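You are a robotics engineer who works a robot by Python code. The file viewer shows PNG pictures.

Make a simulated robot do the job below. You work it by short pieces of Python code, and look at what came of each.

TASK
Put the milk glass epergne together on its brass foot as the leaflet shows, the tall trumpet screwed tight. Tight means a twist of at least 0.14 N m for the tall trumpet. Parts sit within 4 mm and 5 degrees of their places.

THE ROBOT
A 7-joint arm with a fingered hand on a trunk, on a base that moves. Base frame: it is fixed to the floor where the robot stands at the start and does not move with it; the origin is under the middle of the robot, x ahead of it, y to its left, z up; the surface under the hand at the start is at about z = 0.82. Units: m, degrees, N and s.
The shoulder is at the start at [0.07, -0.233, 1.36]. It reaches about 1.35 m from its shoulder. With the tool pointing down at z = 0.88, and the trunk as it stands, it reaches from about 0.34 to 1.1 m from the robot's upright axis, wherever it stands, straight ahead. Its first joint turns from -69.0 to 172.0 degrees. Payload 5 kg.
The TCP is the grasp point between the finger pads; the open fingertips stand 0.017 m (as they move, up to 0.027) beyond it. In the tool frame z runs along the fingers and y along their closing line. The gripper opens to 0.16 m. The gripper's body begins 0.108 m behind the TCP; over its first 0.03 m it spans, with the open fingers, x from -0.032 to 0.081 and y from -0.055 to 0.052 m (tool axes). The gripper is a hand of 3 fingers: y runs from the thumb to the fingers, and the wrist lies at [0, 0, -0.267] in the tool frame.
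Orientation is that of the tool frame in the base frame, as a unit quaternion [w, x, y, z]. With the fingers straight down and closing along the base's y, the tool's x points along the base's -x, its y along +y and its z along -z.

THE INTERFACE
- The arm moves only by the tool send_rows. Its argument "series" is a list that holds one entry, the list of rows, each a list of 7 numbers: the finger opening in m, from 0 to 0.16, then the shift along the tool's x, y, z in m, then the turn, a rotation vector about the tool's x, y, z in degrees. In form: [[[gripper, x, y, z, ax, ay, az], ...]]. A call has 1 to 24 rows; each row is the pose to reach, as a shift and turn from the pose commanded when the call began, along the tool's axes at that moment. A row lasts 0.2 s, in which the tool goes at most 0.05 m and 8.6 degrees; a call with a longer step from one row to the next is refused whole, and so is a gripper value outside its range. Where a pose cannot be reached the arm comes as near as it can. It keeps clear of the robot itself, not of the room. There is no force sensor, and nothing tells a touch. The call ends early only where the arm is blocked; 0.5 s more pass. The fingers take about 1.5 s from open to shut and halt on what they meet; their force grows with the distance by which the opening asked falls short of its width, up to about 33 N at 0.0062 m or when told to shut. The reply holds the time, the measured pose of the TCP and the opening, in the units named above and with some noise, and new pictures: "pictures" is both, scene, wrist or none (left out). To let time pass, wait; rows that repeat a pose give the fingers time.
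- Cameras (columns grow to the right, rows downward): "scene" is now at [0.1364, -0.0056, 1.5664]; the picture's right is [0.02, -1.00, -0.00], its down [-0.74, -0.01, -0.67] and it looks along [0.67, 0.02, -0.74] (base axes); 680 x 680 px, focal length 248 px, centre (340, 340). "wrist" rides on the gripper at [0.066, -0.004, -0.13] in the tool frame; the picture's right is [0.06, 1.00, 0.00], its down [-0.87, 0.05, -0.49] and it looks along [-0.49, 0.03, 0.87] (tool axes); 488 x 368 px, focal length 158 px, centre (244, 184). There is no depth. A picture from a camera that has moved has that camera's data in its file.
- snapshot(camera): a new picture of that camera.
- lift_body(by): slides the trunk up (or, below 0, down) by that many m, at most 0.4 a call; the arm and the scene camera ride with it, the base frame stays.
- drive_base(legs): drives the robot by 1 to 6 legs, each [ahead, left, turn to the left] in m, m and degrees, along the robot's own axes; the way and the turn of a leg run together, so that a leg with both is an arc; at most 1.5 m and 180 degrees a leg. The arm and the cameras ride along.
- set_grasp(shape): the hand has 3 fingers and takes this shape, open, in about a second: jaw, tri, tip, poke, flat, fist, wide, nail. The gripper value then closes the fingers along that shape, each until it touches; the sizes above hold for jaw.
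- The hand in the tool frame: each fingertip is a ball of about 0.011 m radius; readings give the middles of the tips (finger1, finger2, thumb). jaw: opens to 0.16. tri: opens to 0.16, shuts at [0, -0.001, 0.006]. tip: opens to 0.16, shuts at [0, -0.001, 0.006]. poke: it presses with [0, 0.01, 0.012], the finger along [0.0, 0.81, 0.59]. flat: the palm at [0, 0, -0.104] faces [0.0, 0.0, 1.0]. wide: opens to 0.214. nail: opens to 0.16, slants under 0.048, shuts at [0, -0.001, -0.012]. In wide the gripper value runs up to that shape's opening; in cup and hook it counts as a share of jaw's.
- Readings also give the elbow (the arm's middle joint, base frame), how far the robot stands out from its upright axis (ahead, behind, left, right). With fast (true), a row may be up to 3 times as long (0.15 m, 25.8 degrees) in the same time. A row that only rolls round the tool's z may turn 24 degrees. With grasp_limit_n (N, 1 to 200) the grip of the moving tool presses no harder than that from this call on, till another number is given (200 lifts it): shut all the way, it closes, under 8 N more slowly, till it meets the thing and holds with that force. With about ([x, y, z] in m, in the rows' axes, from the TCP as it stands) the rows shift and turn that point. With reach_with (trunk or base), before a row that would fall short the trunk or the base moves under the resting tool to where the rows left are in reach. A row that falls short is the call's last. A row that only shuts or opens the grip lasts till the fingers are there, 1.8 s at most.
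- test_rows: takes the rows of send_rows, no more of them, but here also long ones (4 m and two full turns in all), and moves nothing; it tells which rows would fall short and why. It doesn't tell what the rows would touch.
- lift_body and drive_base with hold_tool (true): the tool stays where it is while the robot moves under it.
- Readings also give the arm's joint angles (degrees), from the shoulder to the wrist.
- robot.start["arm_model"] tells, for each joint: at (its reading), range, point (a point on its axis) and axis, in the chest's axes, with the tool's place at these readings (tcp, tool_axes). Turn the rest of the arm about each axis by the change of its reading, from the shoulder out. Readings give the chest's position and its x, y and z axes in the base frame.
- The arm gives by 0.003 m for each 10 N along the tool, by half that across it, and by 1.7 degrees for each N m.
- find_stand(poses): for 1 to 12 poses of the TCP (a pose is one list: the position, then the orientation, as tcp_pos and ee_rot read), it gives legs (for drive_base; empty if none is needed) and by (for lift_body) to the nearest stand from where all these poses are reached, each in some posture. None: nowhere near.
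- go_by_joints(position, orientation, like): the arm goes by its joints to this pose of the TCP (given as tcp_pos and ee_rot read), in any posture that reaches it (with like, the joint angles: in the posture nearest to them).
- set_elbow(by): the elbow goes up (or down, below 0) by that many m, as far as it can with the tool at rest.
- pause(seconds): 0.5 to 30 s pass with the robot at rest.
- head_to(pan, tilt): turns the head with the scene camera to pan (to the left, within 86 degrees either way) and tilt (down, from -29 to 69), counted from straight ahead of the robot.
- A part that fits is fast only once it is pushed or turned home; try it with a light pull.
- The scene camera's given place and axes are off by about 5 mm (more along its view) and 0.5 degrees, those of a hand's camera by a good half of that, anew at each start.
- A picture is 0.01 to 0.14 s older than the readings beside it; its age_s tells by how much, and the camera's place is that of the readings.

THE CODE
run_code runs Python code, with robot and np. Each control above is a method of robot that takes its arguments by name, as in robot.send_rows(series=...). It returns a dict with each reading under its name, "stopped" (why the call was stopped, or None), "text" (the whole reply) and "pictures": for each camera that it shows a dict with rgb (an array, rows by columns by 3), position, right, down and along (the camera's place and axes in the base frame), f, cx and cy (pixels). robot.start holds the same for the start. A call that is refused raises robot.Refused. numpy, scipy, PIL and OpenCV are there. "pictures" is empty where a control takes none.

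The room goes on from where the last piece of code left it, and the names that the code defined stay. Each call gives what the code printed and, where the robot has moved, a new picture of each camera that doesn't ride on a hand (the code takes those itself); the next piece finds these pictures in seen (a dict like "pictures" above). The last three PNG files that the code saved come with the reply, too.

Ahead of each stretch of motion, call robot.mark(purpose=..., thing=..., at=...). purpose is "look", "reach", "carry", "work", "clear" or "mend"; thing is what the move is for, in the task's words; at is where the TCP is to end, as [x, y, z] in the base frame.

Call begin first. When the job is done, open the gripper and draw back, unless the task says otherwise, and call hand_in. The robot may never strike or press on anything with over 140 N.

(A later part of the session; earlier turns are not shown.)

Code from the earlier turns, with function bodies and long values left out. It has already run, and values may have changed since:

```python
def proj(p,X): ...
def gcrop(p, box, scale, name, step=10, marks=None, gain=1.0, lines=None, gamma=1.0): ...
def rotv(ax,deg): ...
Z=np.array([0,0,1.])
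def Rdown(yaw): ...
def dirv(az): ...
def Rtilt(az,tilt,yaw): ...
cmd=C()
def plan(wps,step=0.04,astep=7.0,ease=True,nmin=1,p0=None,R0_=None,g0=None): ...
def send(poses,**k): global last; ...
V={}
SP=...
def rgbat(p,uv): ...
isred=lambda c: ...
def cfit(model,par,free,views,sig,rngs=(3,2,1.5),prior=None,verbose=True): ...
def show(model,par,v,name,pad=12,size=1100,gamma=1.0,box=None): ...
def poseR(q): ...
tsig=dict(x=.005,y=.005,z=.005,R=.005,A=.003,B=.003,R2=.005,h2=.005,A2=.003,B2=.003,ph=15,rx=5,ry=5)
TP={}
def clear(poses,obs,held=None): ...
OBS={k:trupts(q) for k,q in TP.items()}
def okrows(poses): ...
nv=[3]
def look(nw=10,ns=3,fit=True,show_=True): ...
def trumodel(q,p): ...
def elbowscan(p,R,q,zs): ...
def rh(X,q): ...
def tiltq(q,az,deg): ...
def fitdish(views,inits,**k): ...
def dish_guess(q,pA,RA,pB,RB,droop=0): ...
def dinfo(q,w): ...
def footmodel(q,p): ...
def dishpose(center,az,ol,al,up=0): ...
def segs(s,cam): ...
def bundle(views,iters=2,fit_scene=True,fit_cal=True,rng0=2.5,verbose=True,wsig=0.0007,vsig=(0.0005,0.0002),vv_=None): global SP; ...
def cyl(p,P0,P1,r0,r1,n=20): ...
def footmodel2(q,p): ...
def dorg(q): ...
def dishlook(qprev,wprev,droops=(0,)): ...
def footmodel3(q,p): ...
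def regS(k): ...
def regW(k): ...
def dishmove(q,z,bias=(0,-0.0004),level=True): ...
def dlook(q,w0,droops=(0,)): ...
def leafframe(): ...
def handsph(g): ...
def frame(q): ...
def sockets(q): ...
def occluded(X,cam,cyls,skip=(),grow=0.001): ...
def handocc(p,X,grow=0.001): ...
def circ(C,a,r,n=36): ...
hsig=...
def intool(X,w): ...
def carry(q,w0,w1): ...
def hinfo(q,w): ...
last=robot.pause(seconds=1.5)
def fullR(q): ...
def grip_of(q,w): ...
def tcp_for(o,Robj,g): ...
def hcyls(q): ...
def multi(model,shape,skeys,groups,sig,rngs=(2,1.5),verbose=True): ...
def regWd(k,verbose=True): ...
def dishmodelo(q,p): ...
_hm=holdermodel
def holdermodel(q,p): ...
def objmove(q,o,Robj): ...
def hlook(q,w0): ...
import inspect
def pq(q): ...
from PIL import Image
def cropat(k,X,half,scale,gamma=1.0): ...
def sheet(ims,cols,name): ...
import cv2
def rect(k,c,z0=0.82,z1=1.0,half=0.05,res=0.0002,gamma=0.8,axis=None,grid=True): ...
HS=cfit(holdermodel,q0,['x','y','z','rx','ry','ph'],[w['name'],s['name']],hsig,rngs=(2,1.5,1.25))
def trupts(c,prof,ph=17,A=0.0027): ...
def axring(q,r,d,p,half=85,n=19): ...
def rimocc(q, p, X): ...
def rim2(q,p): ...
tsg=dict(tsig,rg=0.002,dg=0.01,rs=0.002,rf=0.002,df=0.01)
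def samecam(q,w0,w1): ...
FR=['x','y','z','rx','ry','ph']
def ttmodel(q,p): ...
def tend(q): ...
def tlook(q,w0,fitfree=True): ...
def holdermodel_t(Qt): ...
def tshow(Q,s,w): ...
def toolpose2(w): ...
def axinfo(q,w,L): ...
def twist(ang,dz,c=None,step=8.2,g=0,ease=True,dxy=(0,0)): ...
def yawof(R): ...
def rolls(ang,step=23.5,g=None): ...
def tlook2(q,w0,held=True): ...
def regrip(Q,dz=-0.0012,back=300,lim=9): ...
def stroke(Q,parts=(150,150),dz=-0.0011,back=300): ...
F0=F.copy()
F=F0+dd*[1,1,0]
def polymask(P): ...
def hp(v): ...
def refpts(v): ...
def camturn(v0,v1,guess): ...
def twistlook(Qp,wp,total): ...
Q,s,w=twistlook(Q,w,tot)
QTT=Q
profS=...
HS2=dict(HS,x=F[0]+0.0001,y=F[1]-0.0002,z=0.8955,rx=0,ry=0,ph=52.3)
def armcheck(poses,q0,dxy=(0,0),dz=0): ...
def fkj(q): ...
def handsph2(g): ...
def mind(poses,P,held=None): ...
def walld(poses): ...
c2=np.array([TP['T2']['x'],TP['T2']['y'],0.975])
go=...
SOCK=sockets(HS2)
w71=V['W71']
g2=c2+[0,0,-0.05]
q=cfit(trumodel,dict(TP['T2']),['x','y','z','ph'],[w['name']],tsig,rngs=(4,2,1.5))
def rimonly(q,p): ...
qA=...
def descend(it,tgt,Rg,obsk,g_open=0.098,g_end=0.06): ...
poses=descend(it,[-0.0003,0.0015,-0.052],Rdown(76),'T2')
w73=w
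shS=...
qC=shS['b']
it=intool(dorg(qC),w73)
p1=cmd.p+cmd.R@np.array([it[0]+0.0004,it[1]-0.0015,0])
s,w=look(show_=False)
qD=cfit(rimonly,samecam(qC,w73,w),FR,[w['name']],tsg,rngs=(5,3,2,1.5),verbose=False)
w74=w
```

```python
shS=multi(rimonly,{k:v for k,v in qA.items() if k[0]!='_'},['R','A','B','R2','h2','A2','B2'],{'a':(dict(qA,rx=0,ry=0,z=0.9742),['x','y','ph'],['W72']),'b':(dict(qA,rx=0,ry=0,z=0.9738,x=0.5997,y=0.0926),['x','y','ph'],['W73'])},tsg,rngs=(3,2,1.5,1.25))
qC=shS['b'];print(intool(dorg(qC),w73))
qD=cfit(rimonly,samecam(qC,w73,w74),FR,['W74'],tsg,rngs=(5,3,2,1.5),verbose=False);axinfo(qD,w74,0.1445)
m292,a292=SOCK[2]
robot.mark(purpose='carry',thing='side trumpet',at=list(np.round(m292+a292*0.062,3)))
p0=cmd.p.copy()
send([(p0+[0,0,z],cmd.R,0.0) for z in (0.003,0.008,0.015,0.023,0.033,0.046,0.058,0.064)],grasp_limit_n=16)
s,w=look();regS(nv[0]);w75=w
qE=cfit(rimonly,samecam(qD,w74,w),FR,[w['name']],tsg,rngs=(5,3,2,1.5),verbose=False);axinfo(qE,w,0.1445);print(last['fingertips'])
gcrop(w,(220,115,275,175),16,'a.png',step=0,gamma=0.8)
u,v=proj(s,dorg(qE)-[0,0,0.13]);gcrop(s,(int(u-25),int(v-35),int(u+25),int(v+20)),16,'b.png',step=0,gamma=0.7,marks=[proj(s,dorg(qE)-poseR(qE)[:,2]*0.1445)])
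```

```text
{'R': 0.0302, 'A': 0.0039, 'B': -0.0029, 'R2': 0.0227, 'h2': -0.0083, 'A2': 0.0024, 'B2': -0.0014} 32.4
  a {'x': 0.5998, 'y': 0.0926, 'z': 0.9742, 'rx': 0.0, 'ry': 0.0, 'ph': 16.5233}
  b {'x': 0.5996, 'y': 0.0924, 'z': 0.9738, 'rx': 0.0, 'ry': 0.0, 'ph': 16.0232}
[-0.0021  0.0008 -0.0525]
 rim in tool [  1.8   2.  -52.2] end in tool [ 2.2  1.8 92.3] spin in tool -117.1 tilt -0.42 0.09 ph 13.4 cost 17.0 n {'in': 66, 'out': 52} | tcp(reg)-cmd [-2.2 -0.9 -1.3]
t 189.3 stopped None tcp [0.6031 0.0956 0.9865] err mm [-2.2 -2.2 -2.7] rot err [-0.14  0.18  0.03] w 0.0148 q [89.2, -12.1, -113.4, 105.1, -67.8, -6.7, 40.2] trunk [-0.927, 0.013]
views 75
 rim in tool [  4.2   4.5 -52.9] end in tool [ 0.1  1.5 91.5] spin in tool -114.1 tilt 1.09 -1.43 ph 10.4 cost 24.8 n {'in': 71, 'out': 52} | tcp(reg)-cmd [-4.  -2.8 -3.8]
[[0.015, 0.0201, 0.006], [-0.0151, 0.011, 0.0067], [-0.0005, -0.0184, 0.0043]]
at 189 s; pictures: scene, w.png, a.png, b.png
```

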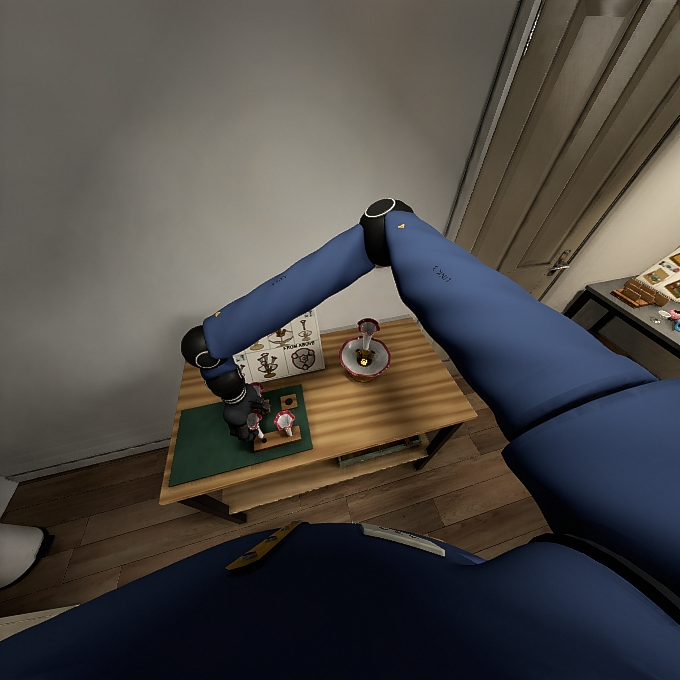

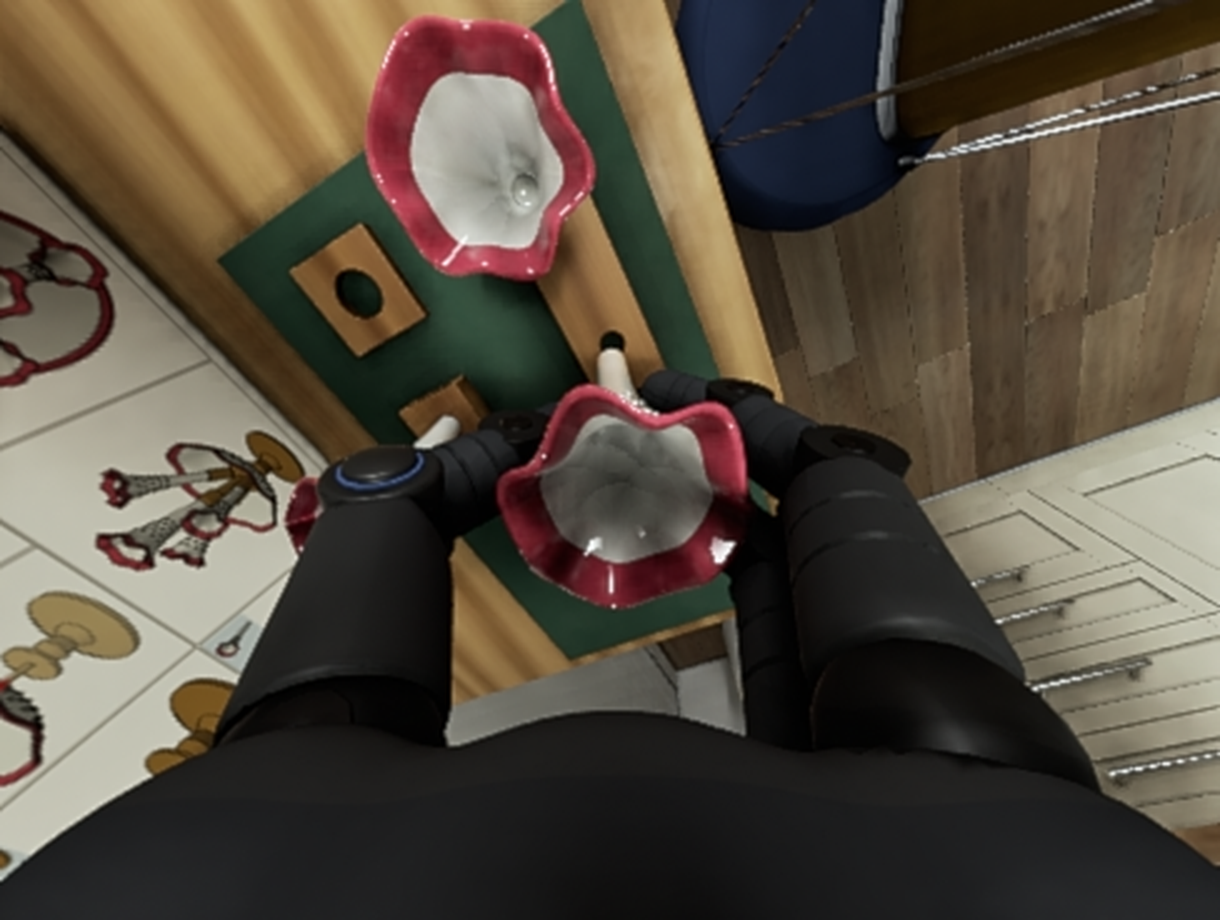

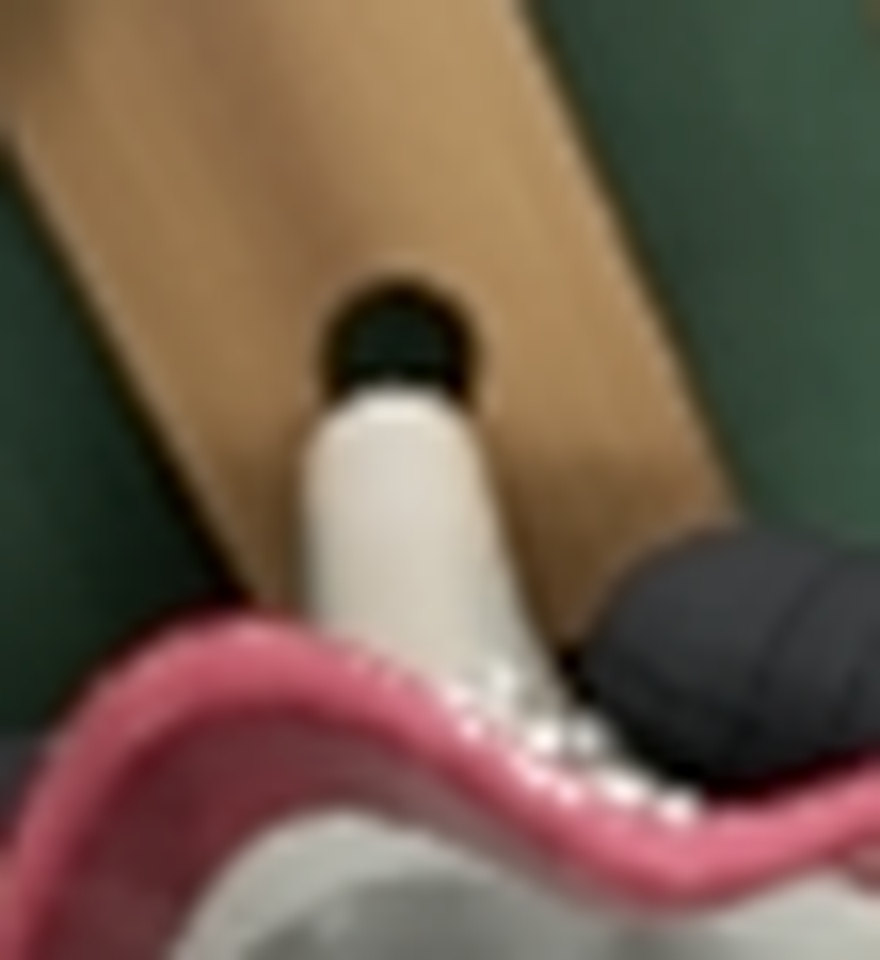

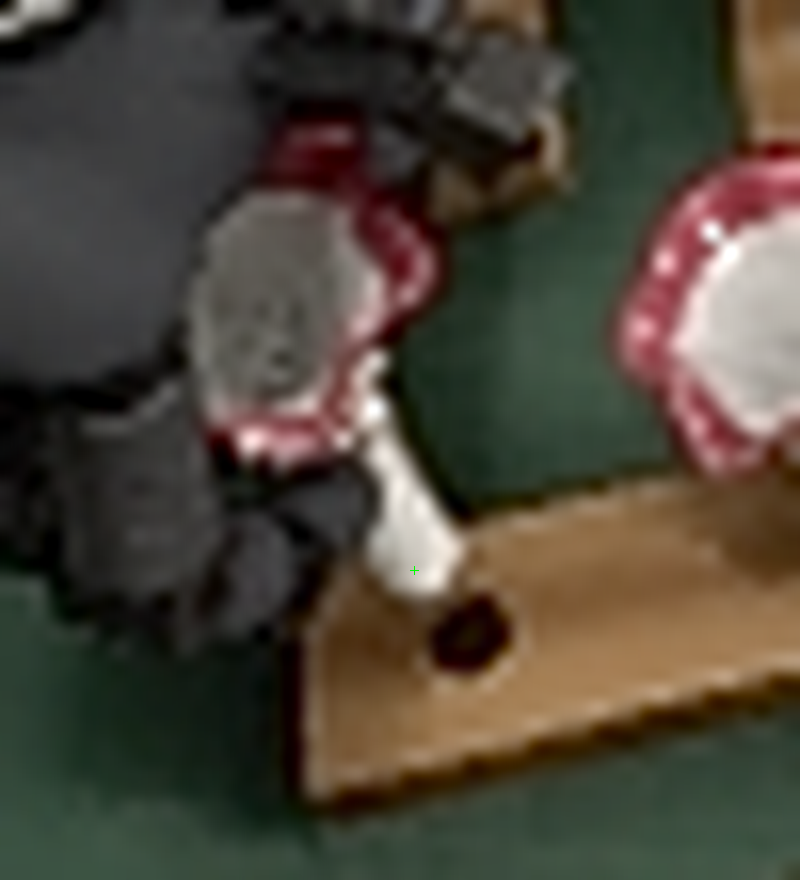

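```python
LS=0.1445
def stmodel(q,p):
    o=rim2(q,p);z=poseR(q)[:,2];c=dorg(q);px=np.linalg.norm(p['position']-c+z*0.12)/p['f']
    def flt(X):
        def f(p,e,nr):
            a=rgbat(p,e+1.5*nr);b=rgbat(p,e-2*nr)
            ok=~rimocc(q,p,X)&~handocc(p,X,px)&(a[:,2]>b[:,2]+30)&(a[:,0]<a[:,2]*1.45)&~isred(b)
            if q.get('hide') is not None: ok&=((X-q['hide'][0])@q['hide'][1]>0.002)&~occluded(X,p['position'],[(q['hide'][0]-q['hide'][1]*0.03,q['hide'][0],0.0118)])
            return ok
        return f
    X,C=axring(q,q['re'],q['L'],p,80,15);o.append(('e',X,C+(X-C)*0.5+z*0.004,'B',1,22,flt(X)))
    ds=np.linspace(q['L']-0.002,0.075,22);rr=np.interp(ds,profS[:,0],profS[:,1])+(q['re']-0.0078)+q['dr']*(q['L']-ds)/0.07
    M=c-z*ds[:,None];d=np.cross(z,M-p['position']);d/=np.linalg.norm(d,axis=1)[:,None]
    for nm,X in(('sa',M+d*rr[:,None]),('sb',M-d*rr[:,None])): o.append((nm,X,M,'B',1,22,flt(X)))
    return o
ssg=dict(tsg,re=0.001,dr=0.001,L=0.003)
q=dict({k:v for k,v in qE.items() if k[0]!='_'},re=0.0078,dr=0.0,L=LS)
qF=cfit(stmodel,q,FR+['re','dr'],['W75'],ssg,rngs=(3,2,1.5,1.25));axinfo(qF,w75,LS)
show(stmodel,qF,'W75','a.png',size=900,gamma=0.8,box=(220,120,275,175))
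for k,qq in (('W73',qC),('W74',qD)):
    hid=(np.array([qq['x'],qq['y'],0.851]),Z)
    r=cfit(stmodel,dict(qF,**{k_:qq[k_] for k_ in FR},hide=hid),FR,[k],ssg,rngs=(2,1.5,1.25),verbose=False);axinfo(r,V[k],LS)
u,v=proj(s,dorg(qF)-[0,0,0.13]);show(stmodel,qF,'S75','b.png',size=800,gamma=0.8,box=(int(u-20),int(v-28),int(u+20),int(v+12)))
```

```text
x=0.5960(0.0000) y=0.0921(0.0001) z=1.0386(0.0001) rx=0.5740(0.1586) ry=-1.6464(0.0824) ph=10.3950(0.1722) re=0.0084(0.0003) dr=-0.0031(0.0012) cost 27.5
  W75/in:70 0.02/0.22 W75/out:51 -0.04/0.40 W75/e:15 0.11/0.32 W75/sa:9 -0.10/0.25 W75/sb:9 -0.09/0.08
 rim in tool [  4.3   4.5 -53.2] end in tool [ 1.3  0.6 91.2] spin in tool -114.1 tilt 0.57 -1.65 ph 10.4 cost 27.5 n {'in': 70, 'out': 51, 'e': 15, 'sa': 9, 'sb': 9} | tcp(reg)-cmd [-4.  -2.8 -3.8]
 rim in tool [ -2.3   0.8 -52.1] end in tool [-3.6  1.1 92.3] spin in tool -119.8 tilt 0.25 0.13 ph 16.0 cost 18.5 n {'in': 60, 'out': 55, 'sa': 8, 'sb': 4} | tcp(reg)-cmd [ -5.5  -7.9 -67.9]
 rim in tool [  1.8   2.  -52.3] end in tool [ 2.3  1.8 92.2] spin in tool -117.1 tilt -0.46 0.12 ph 13.4 cost 18.6 n {'in': 66, 'out': 50, 'sa': 9, 'sb': 4} | tcp(reg)-cmd [ -2.2  -0.9 -65.3]
at 189 s; pictures: a.png, b.png
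```

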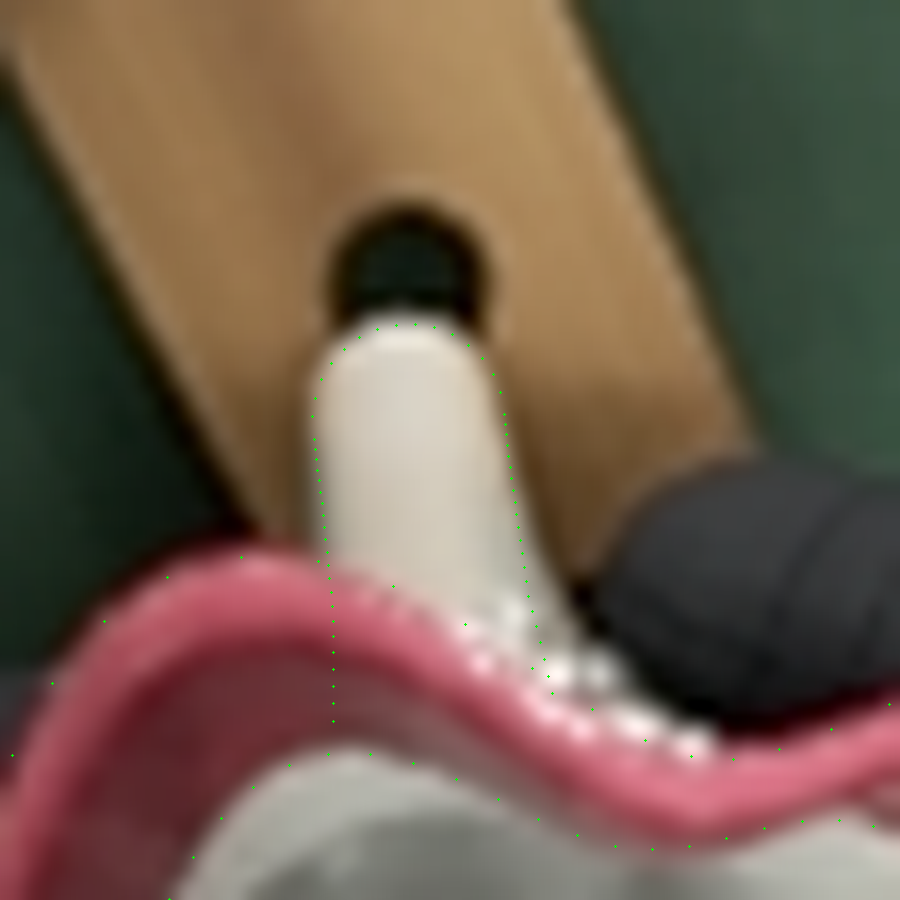

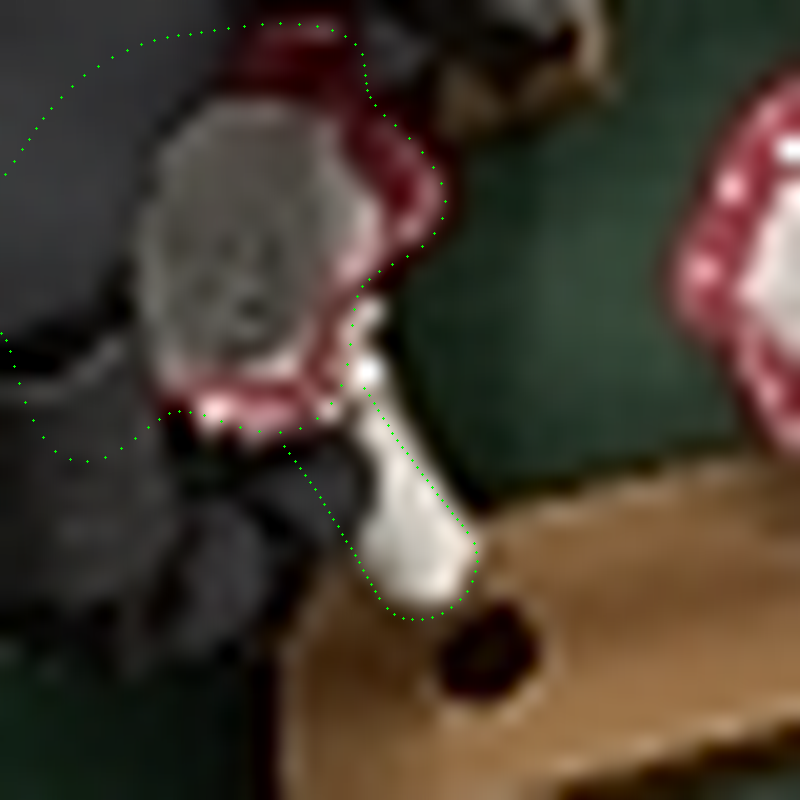

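```python
qF=cfit(stmodel,dict(qF,re=0.0079,dr=0),FR,['W75'],ssg,rngs=(2,1.5,1.25),verbose=False);axinfo(qF,w75,LS)
def ingrip(q,w):
    t,R=toolpose2(w);z=poseR(q)[:,2];return R.T@(dorg(q)-z*q['L']-t),R.T@z
def aim(gr,E,a,Rnom):
    """tool pose that puts the stem's end at E with its axis along a"""
    e,z=gr;v=Rnom@z;ax=np.cross(v,a);Rr=rotv(ax/np.linalg.norm(ax),np.degrees(np.arcsin(np.linalg.norm(ax)))) if np.linalg.norm(ax)>1e-8 else np.eye(3)
    R=Rr@Rnom;return np.asarray(E)-R@e,R
gr=ingrip(qF,w75);print(gr)
OFF=np.array([0.001,0.0015,0.001])
E1=np.r_[F[:2]+0.083*dirv(286)[:2],0.995]
pE,RE=aim(gr,E1+OFF,a292,Rtilt(292.3,30,112))
p0=cmd.p.copy()
poses=plan([(np.array([0.635,0.095,1.065]),Rdown(78),0),(np.array([0.725,-0.03,1.11]),Rtilt(280,4,86),0),(np.array([0.785,-0.23,1.105]),Rtilt(280,14,96),0),(np.array([0.865,-0.39,1.09]),Rtilt(288,25,106),0),(pE,RE,0)],step=0.042,astep=7)
heldS=np.array([(0.002,0.002,z,r) for z,r in((0.03,0.011),(0.05,0.01),(0.07,0.009),(0.085,0.009))]+[(0.004,0.004,-0.05,0.036)])
OB={k:v for k,v in OBS.items() if k!='T2'}
clear(poses,OB,heldS);print(okrows(poses),len(poses),pE)
qs,em,P=armcheck(poses,last['joint angles']);print(em,np.round(qs[-1]))
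```

```text
rim in tool [  4.3   4.5 -53.2] end in tool [ 1.5  0.4 91.2] spin in tool -114.1 tilt 0.48 -1.69 ph 10.4 cost 29.3 n {'in': 70, 'out': 52, 'e': 15, 'sa': 8, 'sb': 9} | tcp(reg)-cmd [-4.  -2.8 -3.8]
(array([0.0015, 0.0004, 0.0912]), array([ 0.0192,  0.0284, -0.9994]))
{'T1': (0.042, 3), 'T3': (0.055, 3), 'TT': (0.043, 12), 'leaf': (0.243, 7), 'dish': (0.06, 19)}
OK 20 [ 0.9725 -0.3837  1.0765]
3.37014522986317e-05 [  95.   39. -116.   82.  -57.   34.  -65.]
at 189 s; pictures: scene
```

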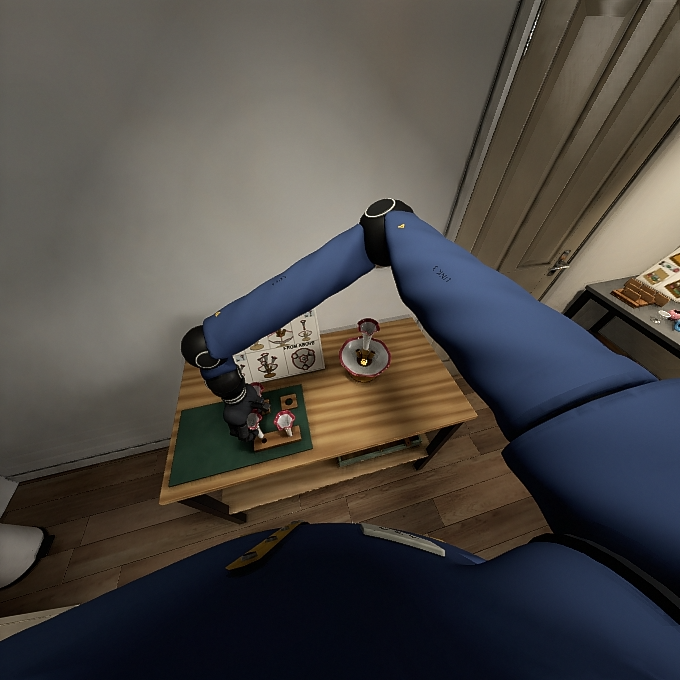

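```python
send(poses)
s,w=look();regS(nv[0]);regWd(nv[0]);w76=w
qG=cfit(stmodel,samecam(qF,w75,w),FR,[w['name']],ssg,rngs=(5,3,2,1.5,1.25),verbose=False);axinfo(qG,w,LS);print(last['fingertips'])
show(stmodel,qG,w['name'],'a.png',size=900,gamma=0.8,box=(215,105,285,175))
u,v=proj(s,dorg(qG)-poseR(qG)[:,2]*0.12);show(stmodel,qG,s['name'],'b.png',size=900,gamma=0.8,box=(int(u-22),int(v-25),int(u+22),int(v+19)))
```

```text
t 193.8 stopped None tcp [ 0.9737 -0.3845  1.0756] err mm [ 1.2 -0.8 -0.9] rot err [-0.13  0.14  0.26] w 0.0147 q [97.9, 38.1, -120.8, 83.8, -53.0, 35.2, -61.8] trunk [-0.927, 0.013]
views 76
regW 76 [-0.2  1.5  1.1] dish ph 42.0 n 138 37.4
 rim in tool [  4.    4.2 -53. ] end in tool [ 2.3  0.2 91.4] spin in tool -114.1 tilt 27.05 11.33 ph 46.4 cost 32.8 n {'in': 60, 'out': 45, 'e': 15, 'sa': 8, 'sb': 11} | tcp(reg)-cmd [-0.7 -1.  -1.3]
[[0.015, 0.0201, 0.006], [-0.0153, 0.0112, 0.0049], [-0.0005, -0.0184, 0.0043]]
at 194 s; pictures: scene, w.png, a.png, b.png
```

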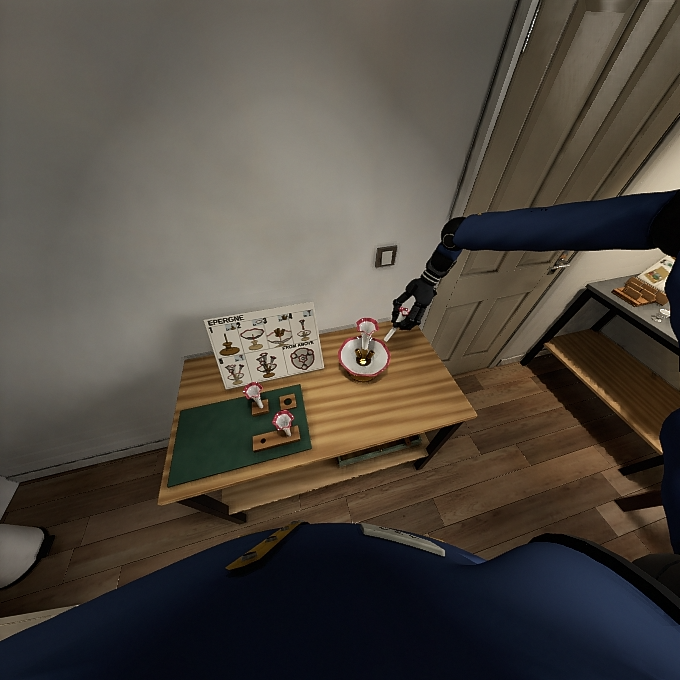

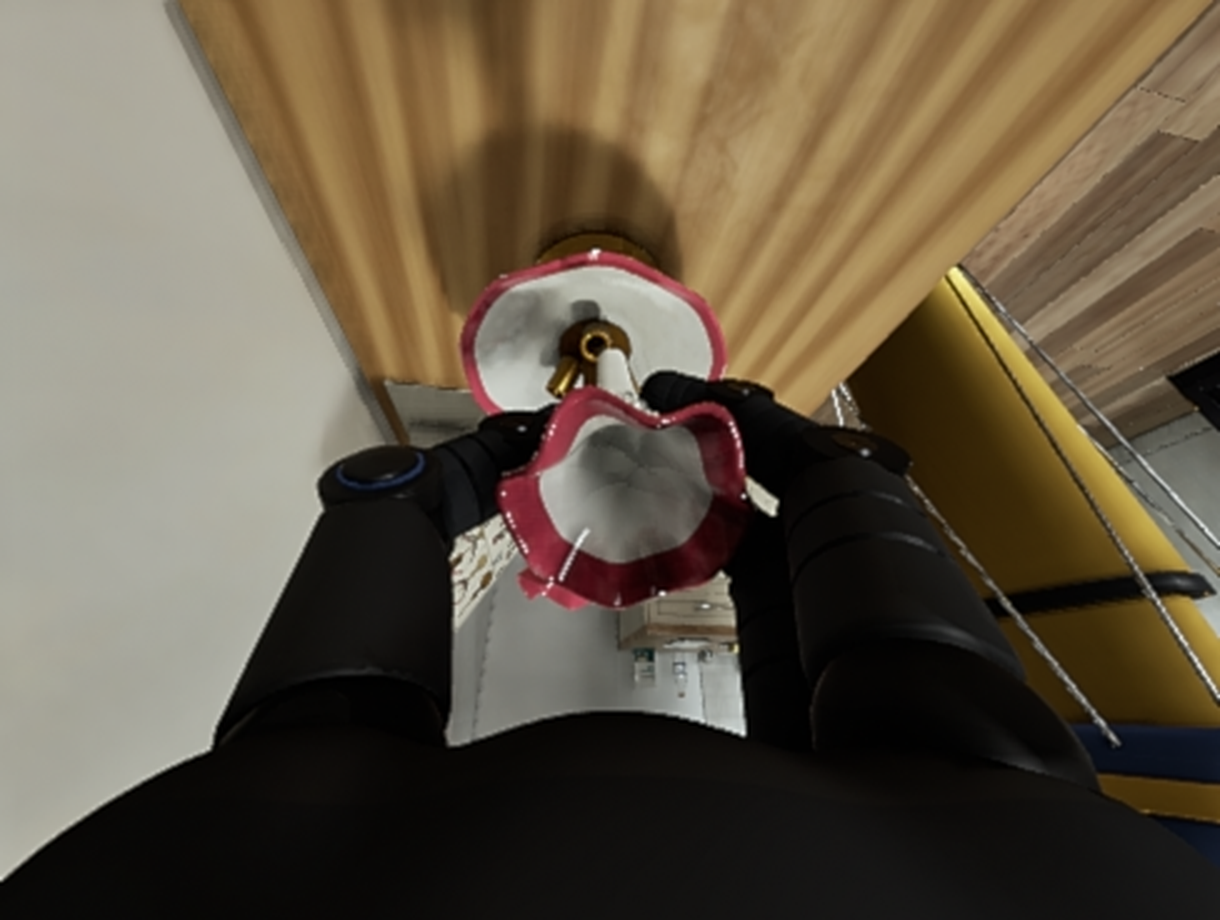

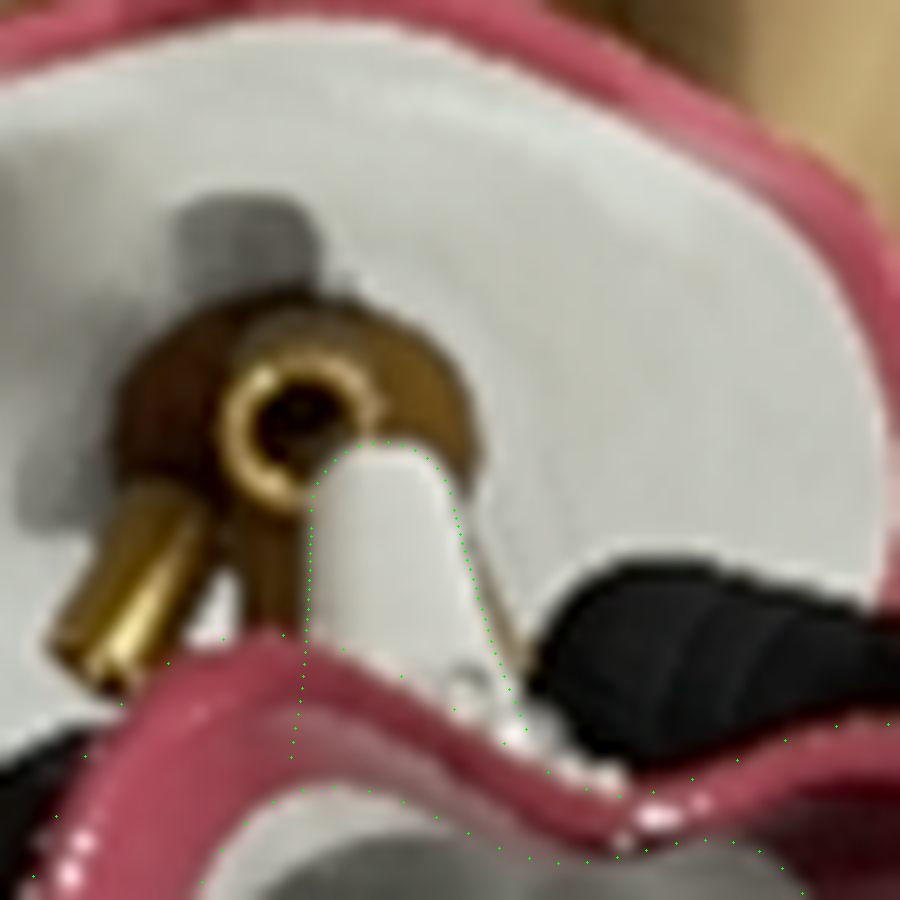

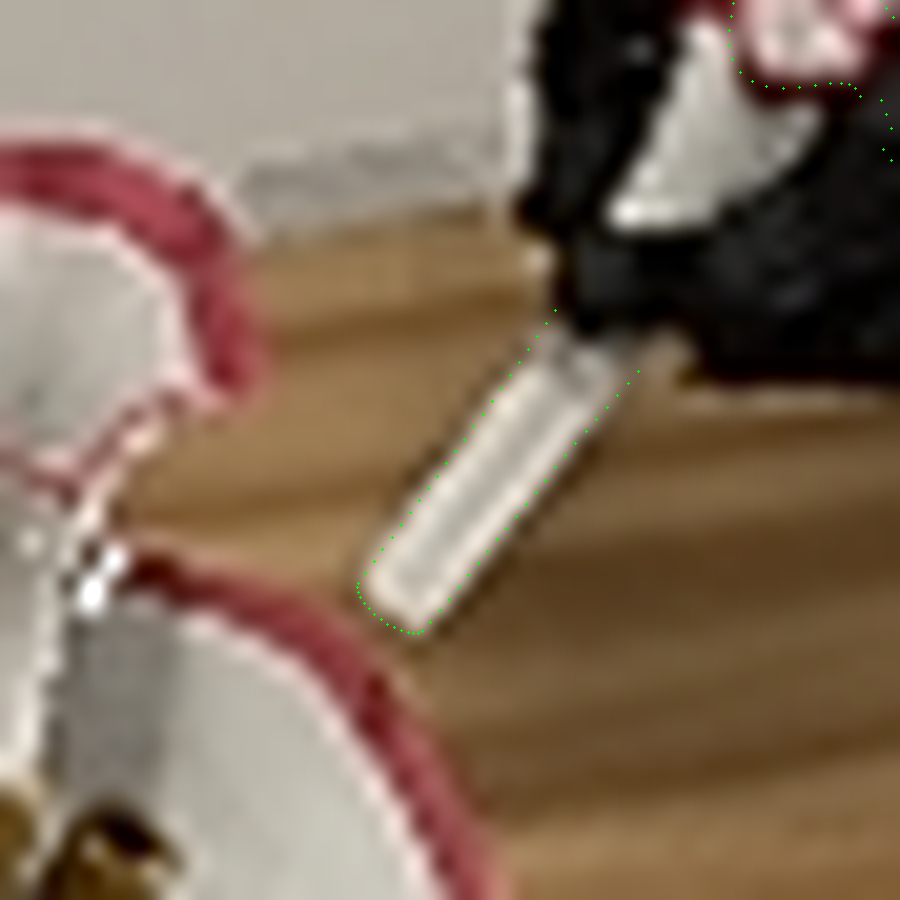

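```python
qH=cfit(stmodel,qG,FR+['L','re'],['W76','S76'],ssg,rngs=(1.5,1.25));axinfo(qH,w76,qH['L'])
def holder_s(Qs,extra=()):
    def m(q,p):
        o=[];z=poseR(Qs)[:,2]
        cy=[(np.array([F[0],F[1],0.948]),np.array([F[0],F[1],1.07]),0.0152),(dorg(Qs)-z*Qs['L'],dorg(Qs)-z*0.03,0.009)]+list(extra)
        for nm,X,Xi,c,pol,mn,f in holdermodel(q,p):
            if nm in('bore','top'): continue
            o.append((nm,X,Xi,c,pol,mn,(lambda p,e,nr,f=f,X=X:(f(p,e,nr) if f else True)&~rimocc(Qs,p,X)&~occluded(X,p['position'],cy))))
        return o
    return m
print(hsig)
hA=cfit(holder_s(qH),HS2,['x','y','ph'],['W76'],hsig,rngs=(2,1.5,1.25));print((sockets(hA)[2][0]-m292)*1000)
hB=cfit(holder_s(qH),HS2,['x','y','ph'],['S76','S72','S73','S74','S75'],hsig,rngs=(2,1.5,1.25));print((sockets(hB)[2][0]-m292)*1000)
show(holdermodel,hA,'W76','a.png',size=900,gamma=0.7,pad=6)
```

```text
x=0.9805(0.0001) y=-0.4126(0.0001) z=1.1199(0.0001) rx=26.9334(0.1202) ry=11.2581(0.1051) ph=46.4253(0.1976) L=0.1425(0.0010) re=0.0080(0.0002) cost 35.9
  W76/in:60 0.10/0.23 W76/out:44 -0.29/0.52 W76/e:15 0.07/0.15 W76/sa:7 -0.13/0.07 W76/sb:11 -0.02/0.04 S76/out:19 0.20/0.33 S76/e:15 -0.11/0.07 S76/sa:19 0.06/0.10 S76/sb:18 0.01/0.05
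 rim in tool [  4.1   4.2 -53. ] end in tool [ 2.6  0.2 89.4] spin in tool -114.1 tilt 26.93 11.26 ph 46.4 cost 35.9 n {'in': 60, 'out': 19, 'e': 15, 'sa': 19, 'sb': 18} | tcp(reg)-cmd [-0.7 -1.  -1.3]
{'x': 0.003, 'y': 0.003, 'z': 0.003, 'ph': 5, 'rx': 3, 'ry': 3, 'rd': 0.002, 'hd': 0.002, 'hc': 0.003, 'rc': 0.001, 'rb': 0.001, 'rm': 0.003, 'hm': 0.003, 'tau': 5, 'ro': 0.001, 'ri': 0.001, 'rs': 0.001}
x=0.9313(0.0002) y=-0.2695(0.0003) ph=53.7806(1.0458) cost 5.5
  W76/df:8 0.03/0.08 W76/dn:27 -0.04/0.20 W76/o0:4 -0.18/0.46 W76/a0:4 0.12/0.12 W76/b0:8 0.13/0.22 W76/o2:2 -1.03/0.05
[ 2.4545 -1.9013  0.    ]
x=0.9280(0.0004) y=-0.2671(0.0003) ph=51.0028(1.1178) cost 27.0
  S76/df:5 0.15/0.16 S76/dn:25 0.03/0.09 S76/o0:11 0.38/0.38 S76/a0:8 0.11/0.08 S76/o2:12 0.52/0.28 S76/a2:8 0.32/0.15 S76/b2:10 -0.04/0.32 S72/df:5 0.19/0.05 S72/dn:25 0.09/0.08 S72/o0:14 0.20/0.31 S72/a0:7 0.24/0.12 S72/o2:10 0.59/0.09 S72/b2:8 0.09/0.20 S73/df:5 0.38/0.10 S73/dn:25 0.18/0.09 S73/o0:14 0.45/0.41 S73/a0:3 -0.26/0.29 S73/o2:14 0.51/0.44 S73/b2:6 0.26/0.07 S74/df:5 0.34/0.09 S74/dn:25 0.18/0.12 S74/o0:14 0.52/0.41 S74/a0:3 -0.34/0.24 S74/o2:14 0.52/0.44 S74/b2:7 0.26/0.07 S75/df:5 0.23/0.09 S75/dn:25 0.09/0.11 S75/o0:13 0.47/0.42 S75/a0:6 0.06/0.34 S75/o2:13 0.51/0.40 S75/b2:8 0.18/0.20
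[-2.5103 -0.1859  0.    ]
at 194 s; pictures: a.png
```

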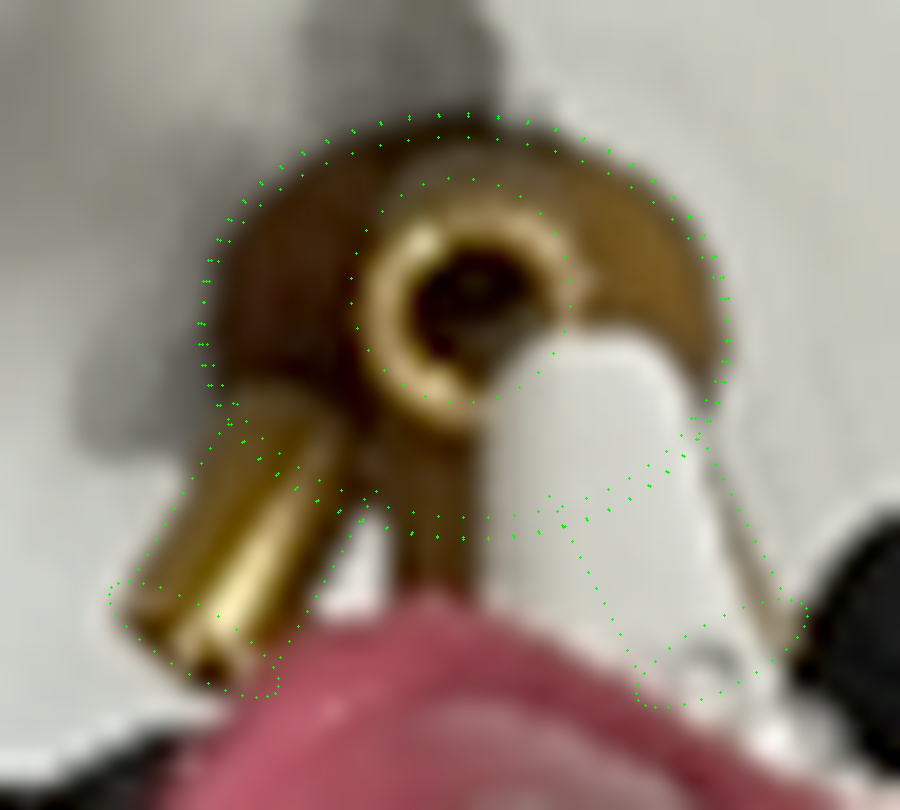

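```python
_src=inspect.getsource(_hm).replace('def holdermodel','def _hm2').replace('close=px<0.002','close=px<0.0025')
exec(_src)
def hmod(q,p):
    Qt=p.get('Qt');Qs=p.get('Qs');o=[];c=dorg(q)
    cy=[(np.array([c[0],c[1],0.948]),np.array([c[0],c[1],1.07]),0.0152)] if Qt is not None else []
    for Qx in p.get('Qothers',[])+([Qs] if Qs is not None else []):
        z=poseR(Qx)[:,2];cy.append((dorg(Qx)-z*Qx['L'],dorg(Qx)-z*0.03,0.0088))
    for nm,X,Xi,c_,pol,mn,f in _hm2(q,p):
        if nm in('bore','top'): continue
        def g(p,e,nr,f=f,X=X):
            ok=(f(p,e,nr) if f else True)&~occluded(X,p['position'],cy)
            for Qx in p.get('Qothers',[])+[Qt,Qs]:
                if Qx is not None: ok&=~rimocc(Qx,p,X)
            return ok
        o.append((nm,X,Xi,c_,pol,mn,g))
    return o
grp={}
for k in (43,47,48,49,53,56,57,63,64):
    v=V['W%d'%k];t_,R_=toolpose2(v);v['Qt']=dict(Q,x=F0[0],y=F0[1],z=t_[2]+0.06,rx=0,ry=0,ph=yawof(R_)+180)
grp['a']=(dict(HS,x=F0[0],y=F0[1],z=0.8955,rx=0,ry=0,ph=76.6),['x','y','z','ph'],['W37']+['W%d'%k for k in (43,47,48,49,53,56,57,63,64)])
o1=multi(hmod,{k:v for k,v in HS.items() if k[0]!='_'},['rd','rm','hm','tau','ro','ri','rs'],grp,hsig,rngs=(2,1.5,1.25))
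w76['Qs']=qH;w76['Qt']=QTT
grp['b']=(dict(hA),['x','y','ph'],['W76'])
grp['a']=(dict(o1['a']),['x','y','z','ph'],grp['a'][2])
o2=multi(hmod,o1['a'],['rd','rm','hm','tau','ro','ri','rs'],grp,hsig,rngs=(2.5,1.5,1.25))
show(hmod,o2['b'],'W76','a.png',size=900,gamma=0.7,pad=6)
show(hmod,o2['a'],'W53','b.png',size=900,gamma=0.7,pad=6)
```

```text
{'rd': 0.0322, 'rm': 0.0371, 'hm': 0.0389, 'tau': 25.8356, 'ro': 0.0111, 'ri': 0.0085, 'rs': 0.011} 118.7
  a {'x': 0.9183, 'y': -0.2507, 'z': 0.8925, 'rx': 0.0, 'ry': 0.0, 'ph': 76.5119}
{'rd': 0.032, 'rm': 0.0378, 'hm': 0.0404, 'tau': 26.1482, 'ro': 0.0091, 'ri': 0.0089, 'rs': 0.0106} 247.1
  a {'x': 0.9176, 'y': -0.2508, 'z': 0.892, 'rx': 0.0, 'ry': 0.0, 'ph': 76.5495}
  b {'x': 0.9308, 'y': -0.2694, 'z': 0.8955, 'rx': 0.0, 'ry': 0.0, 'ph': 50.5223}
at 194 s; pictures: a.png, b.png
```

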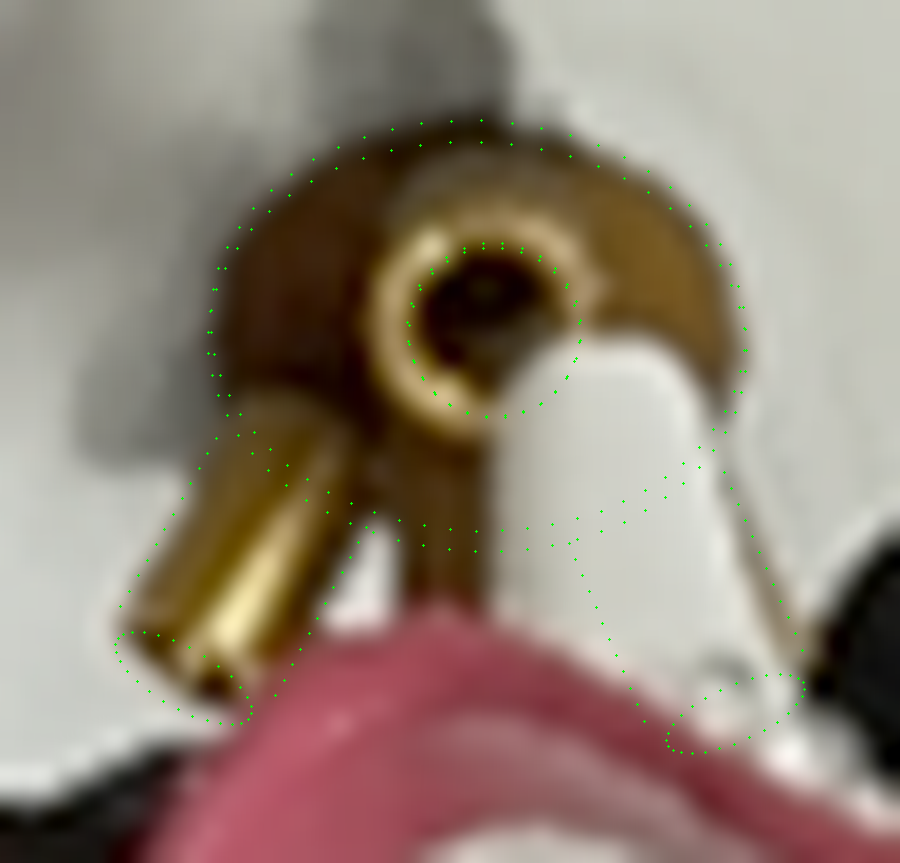

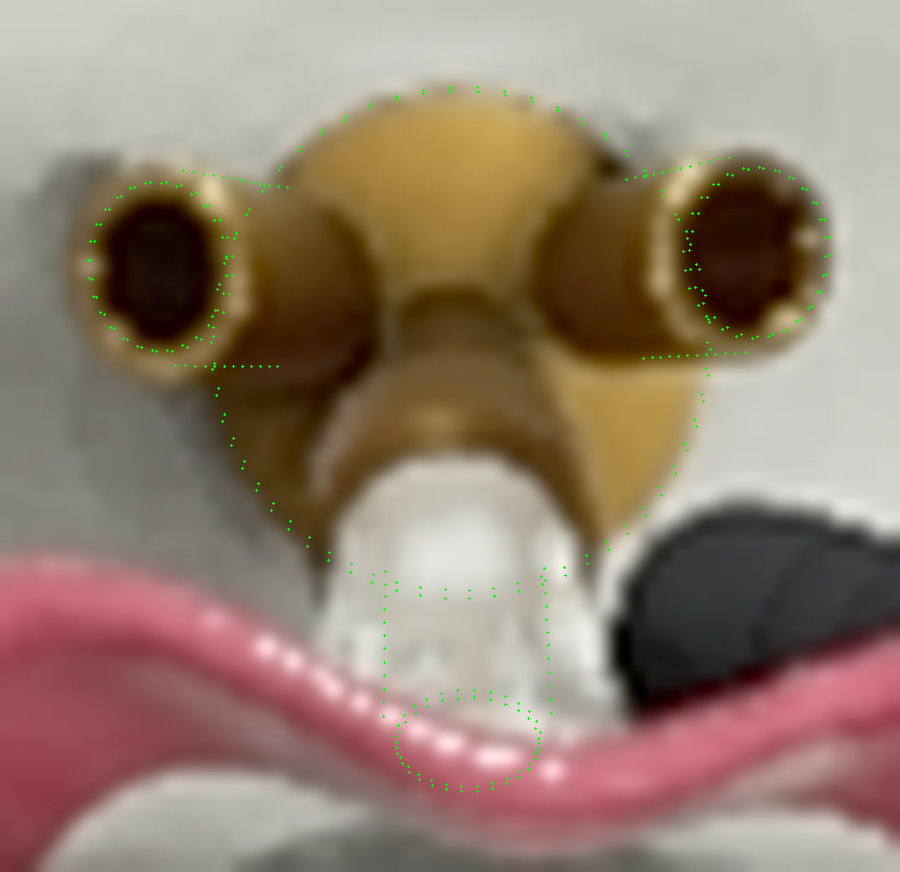

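```python
def leafrect(k,x0,x1,y0,y1,res=0.00012,gamma=0.8):
    v=V[k];o,ex,ey=leafframe();xs=np.arange(x0,x1,res);ys=np.arange(y0,y1,res);XX,YY=np.meshgrid(xs,ys)
    P=o+XX[...,None]*ex+YY[...,None]*ey;uv=proj(v,P.reshape(-1,3)).reshape(XX.shape+(2,)).astype(np.float32)-0.5
    im=cv2.remap(v['f32'].astype(np.float32),uv[...,0],uv[...,1],cv2.INTER_CUBIC);return np.clip(255*(np.clip(im,0,255)/255)**gamma,0,255).astype(np.uint8)
Image.fromarray(np.hstack([leafrect(k,0.155,0.265,0.16,0.295,0.00015) for k in ('W40','W41')])).save('a.png')
Image.fromarray(np.hstack([leafrect(k,0.275,0.405,0.165,0.295,0.00017) for k in ('W68','W70')])).save('b.png')
```

```text
at 194 s; pictures: a.png, b.png
```

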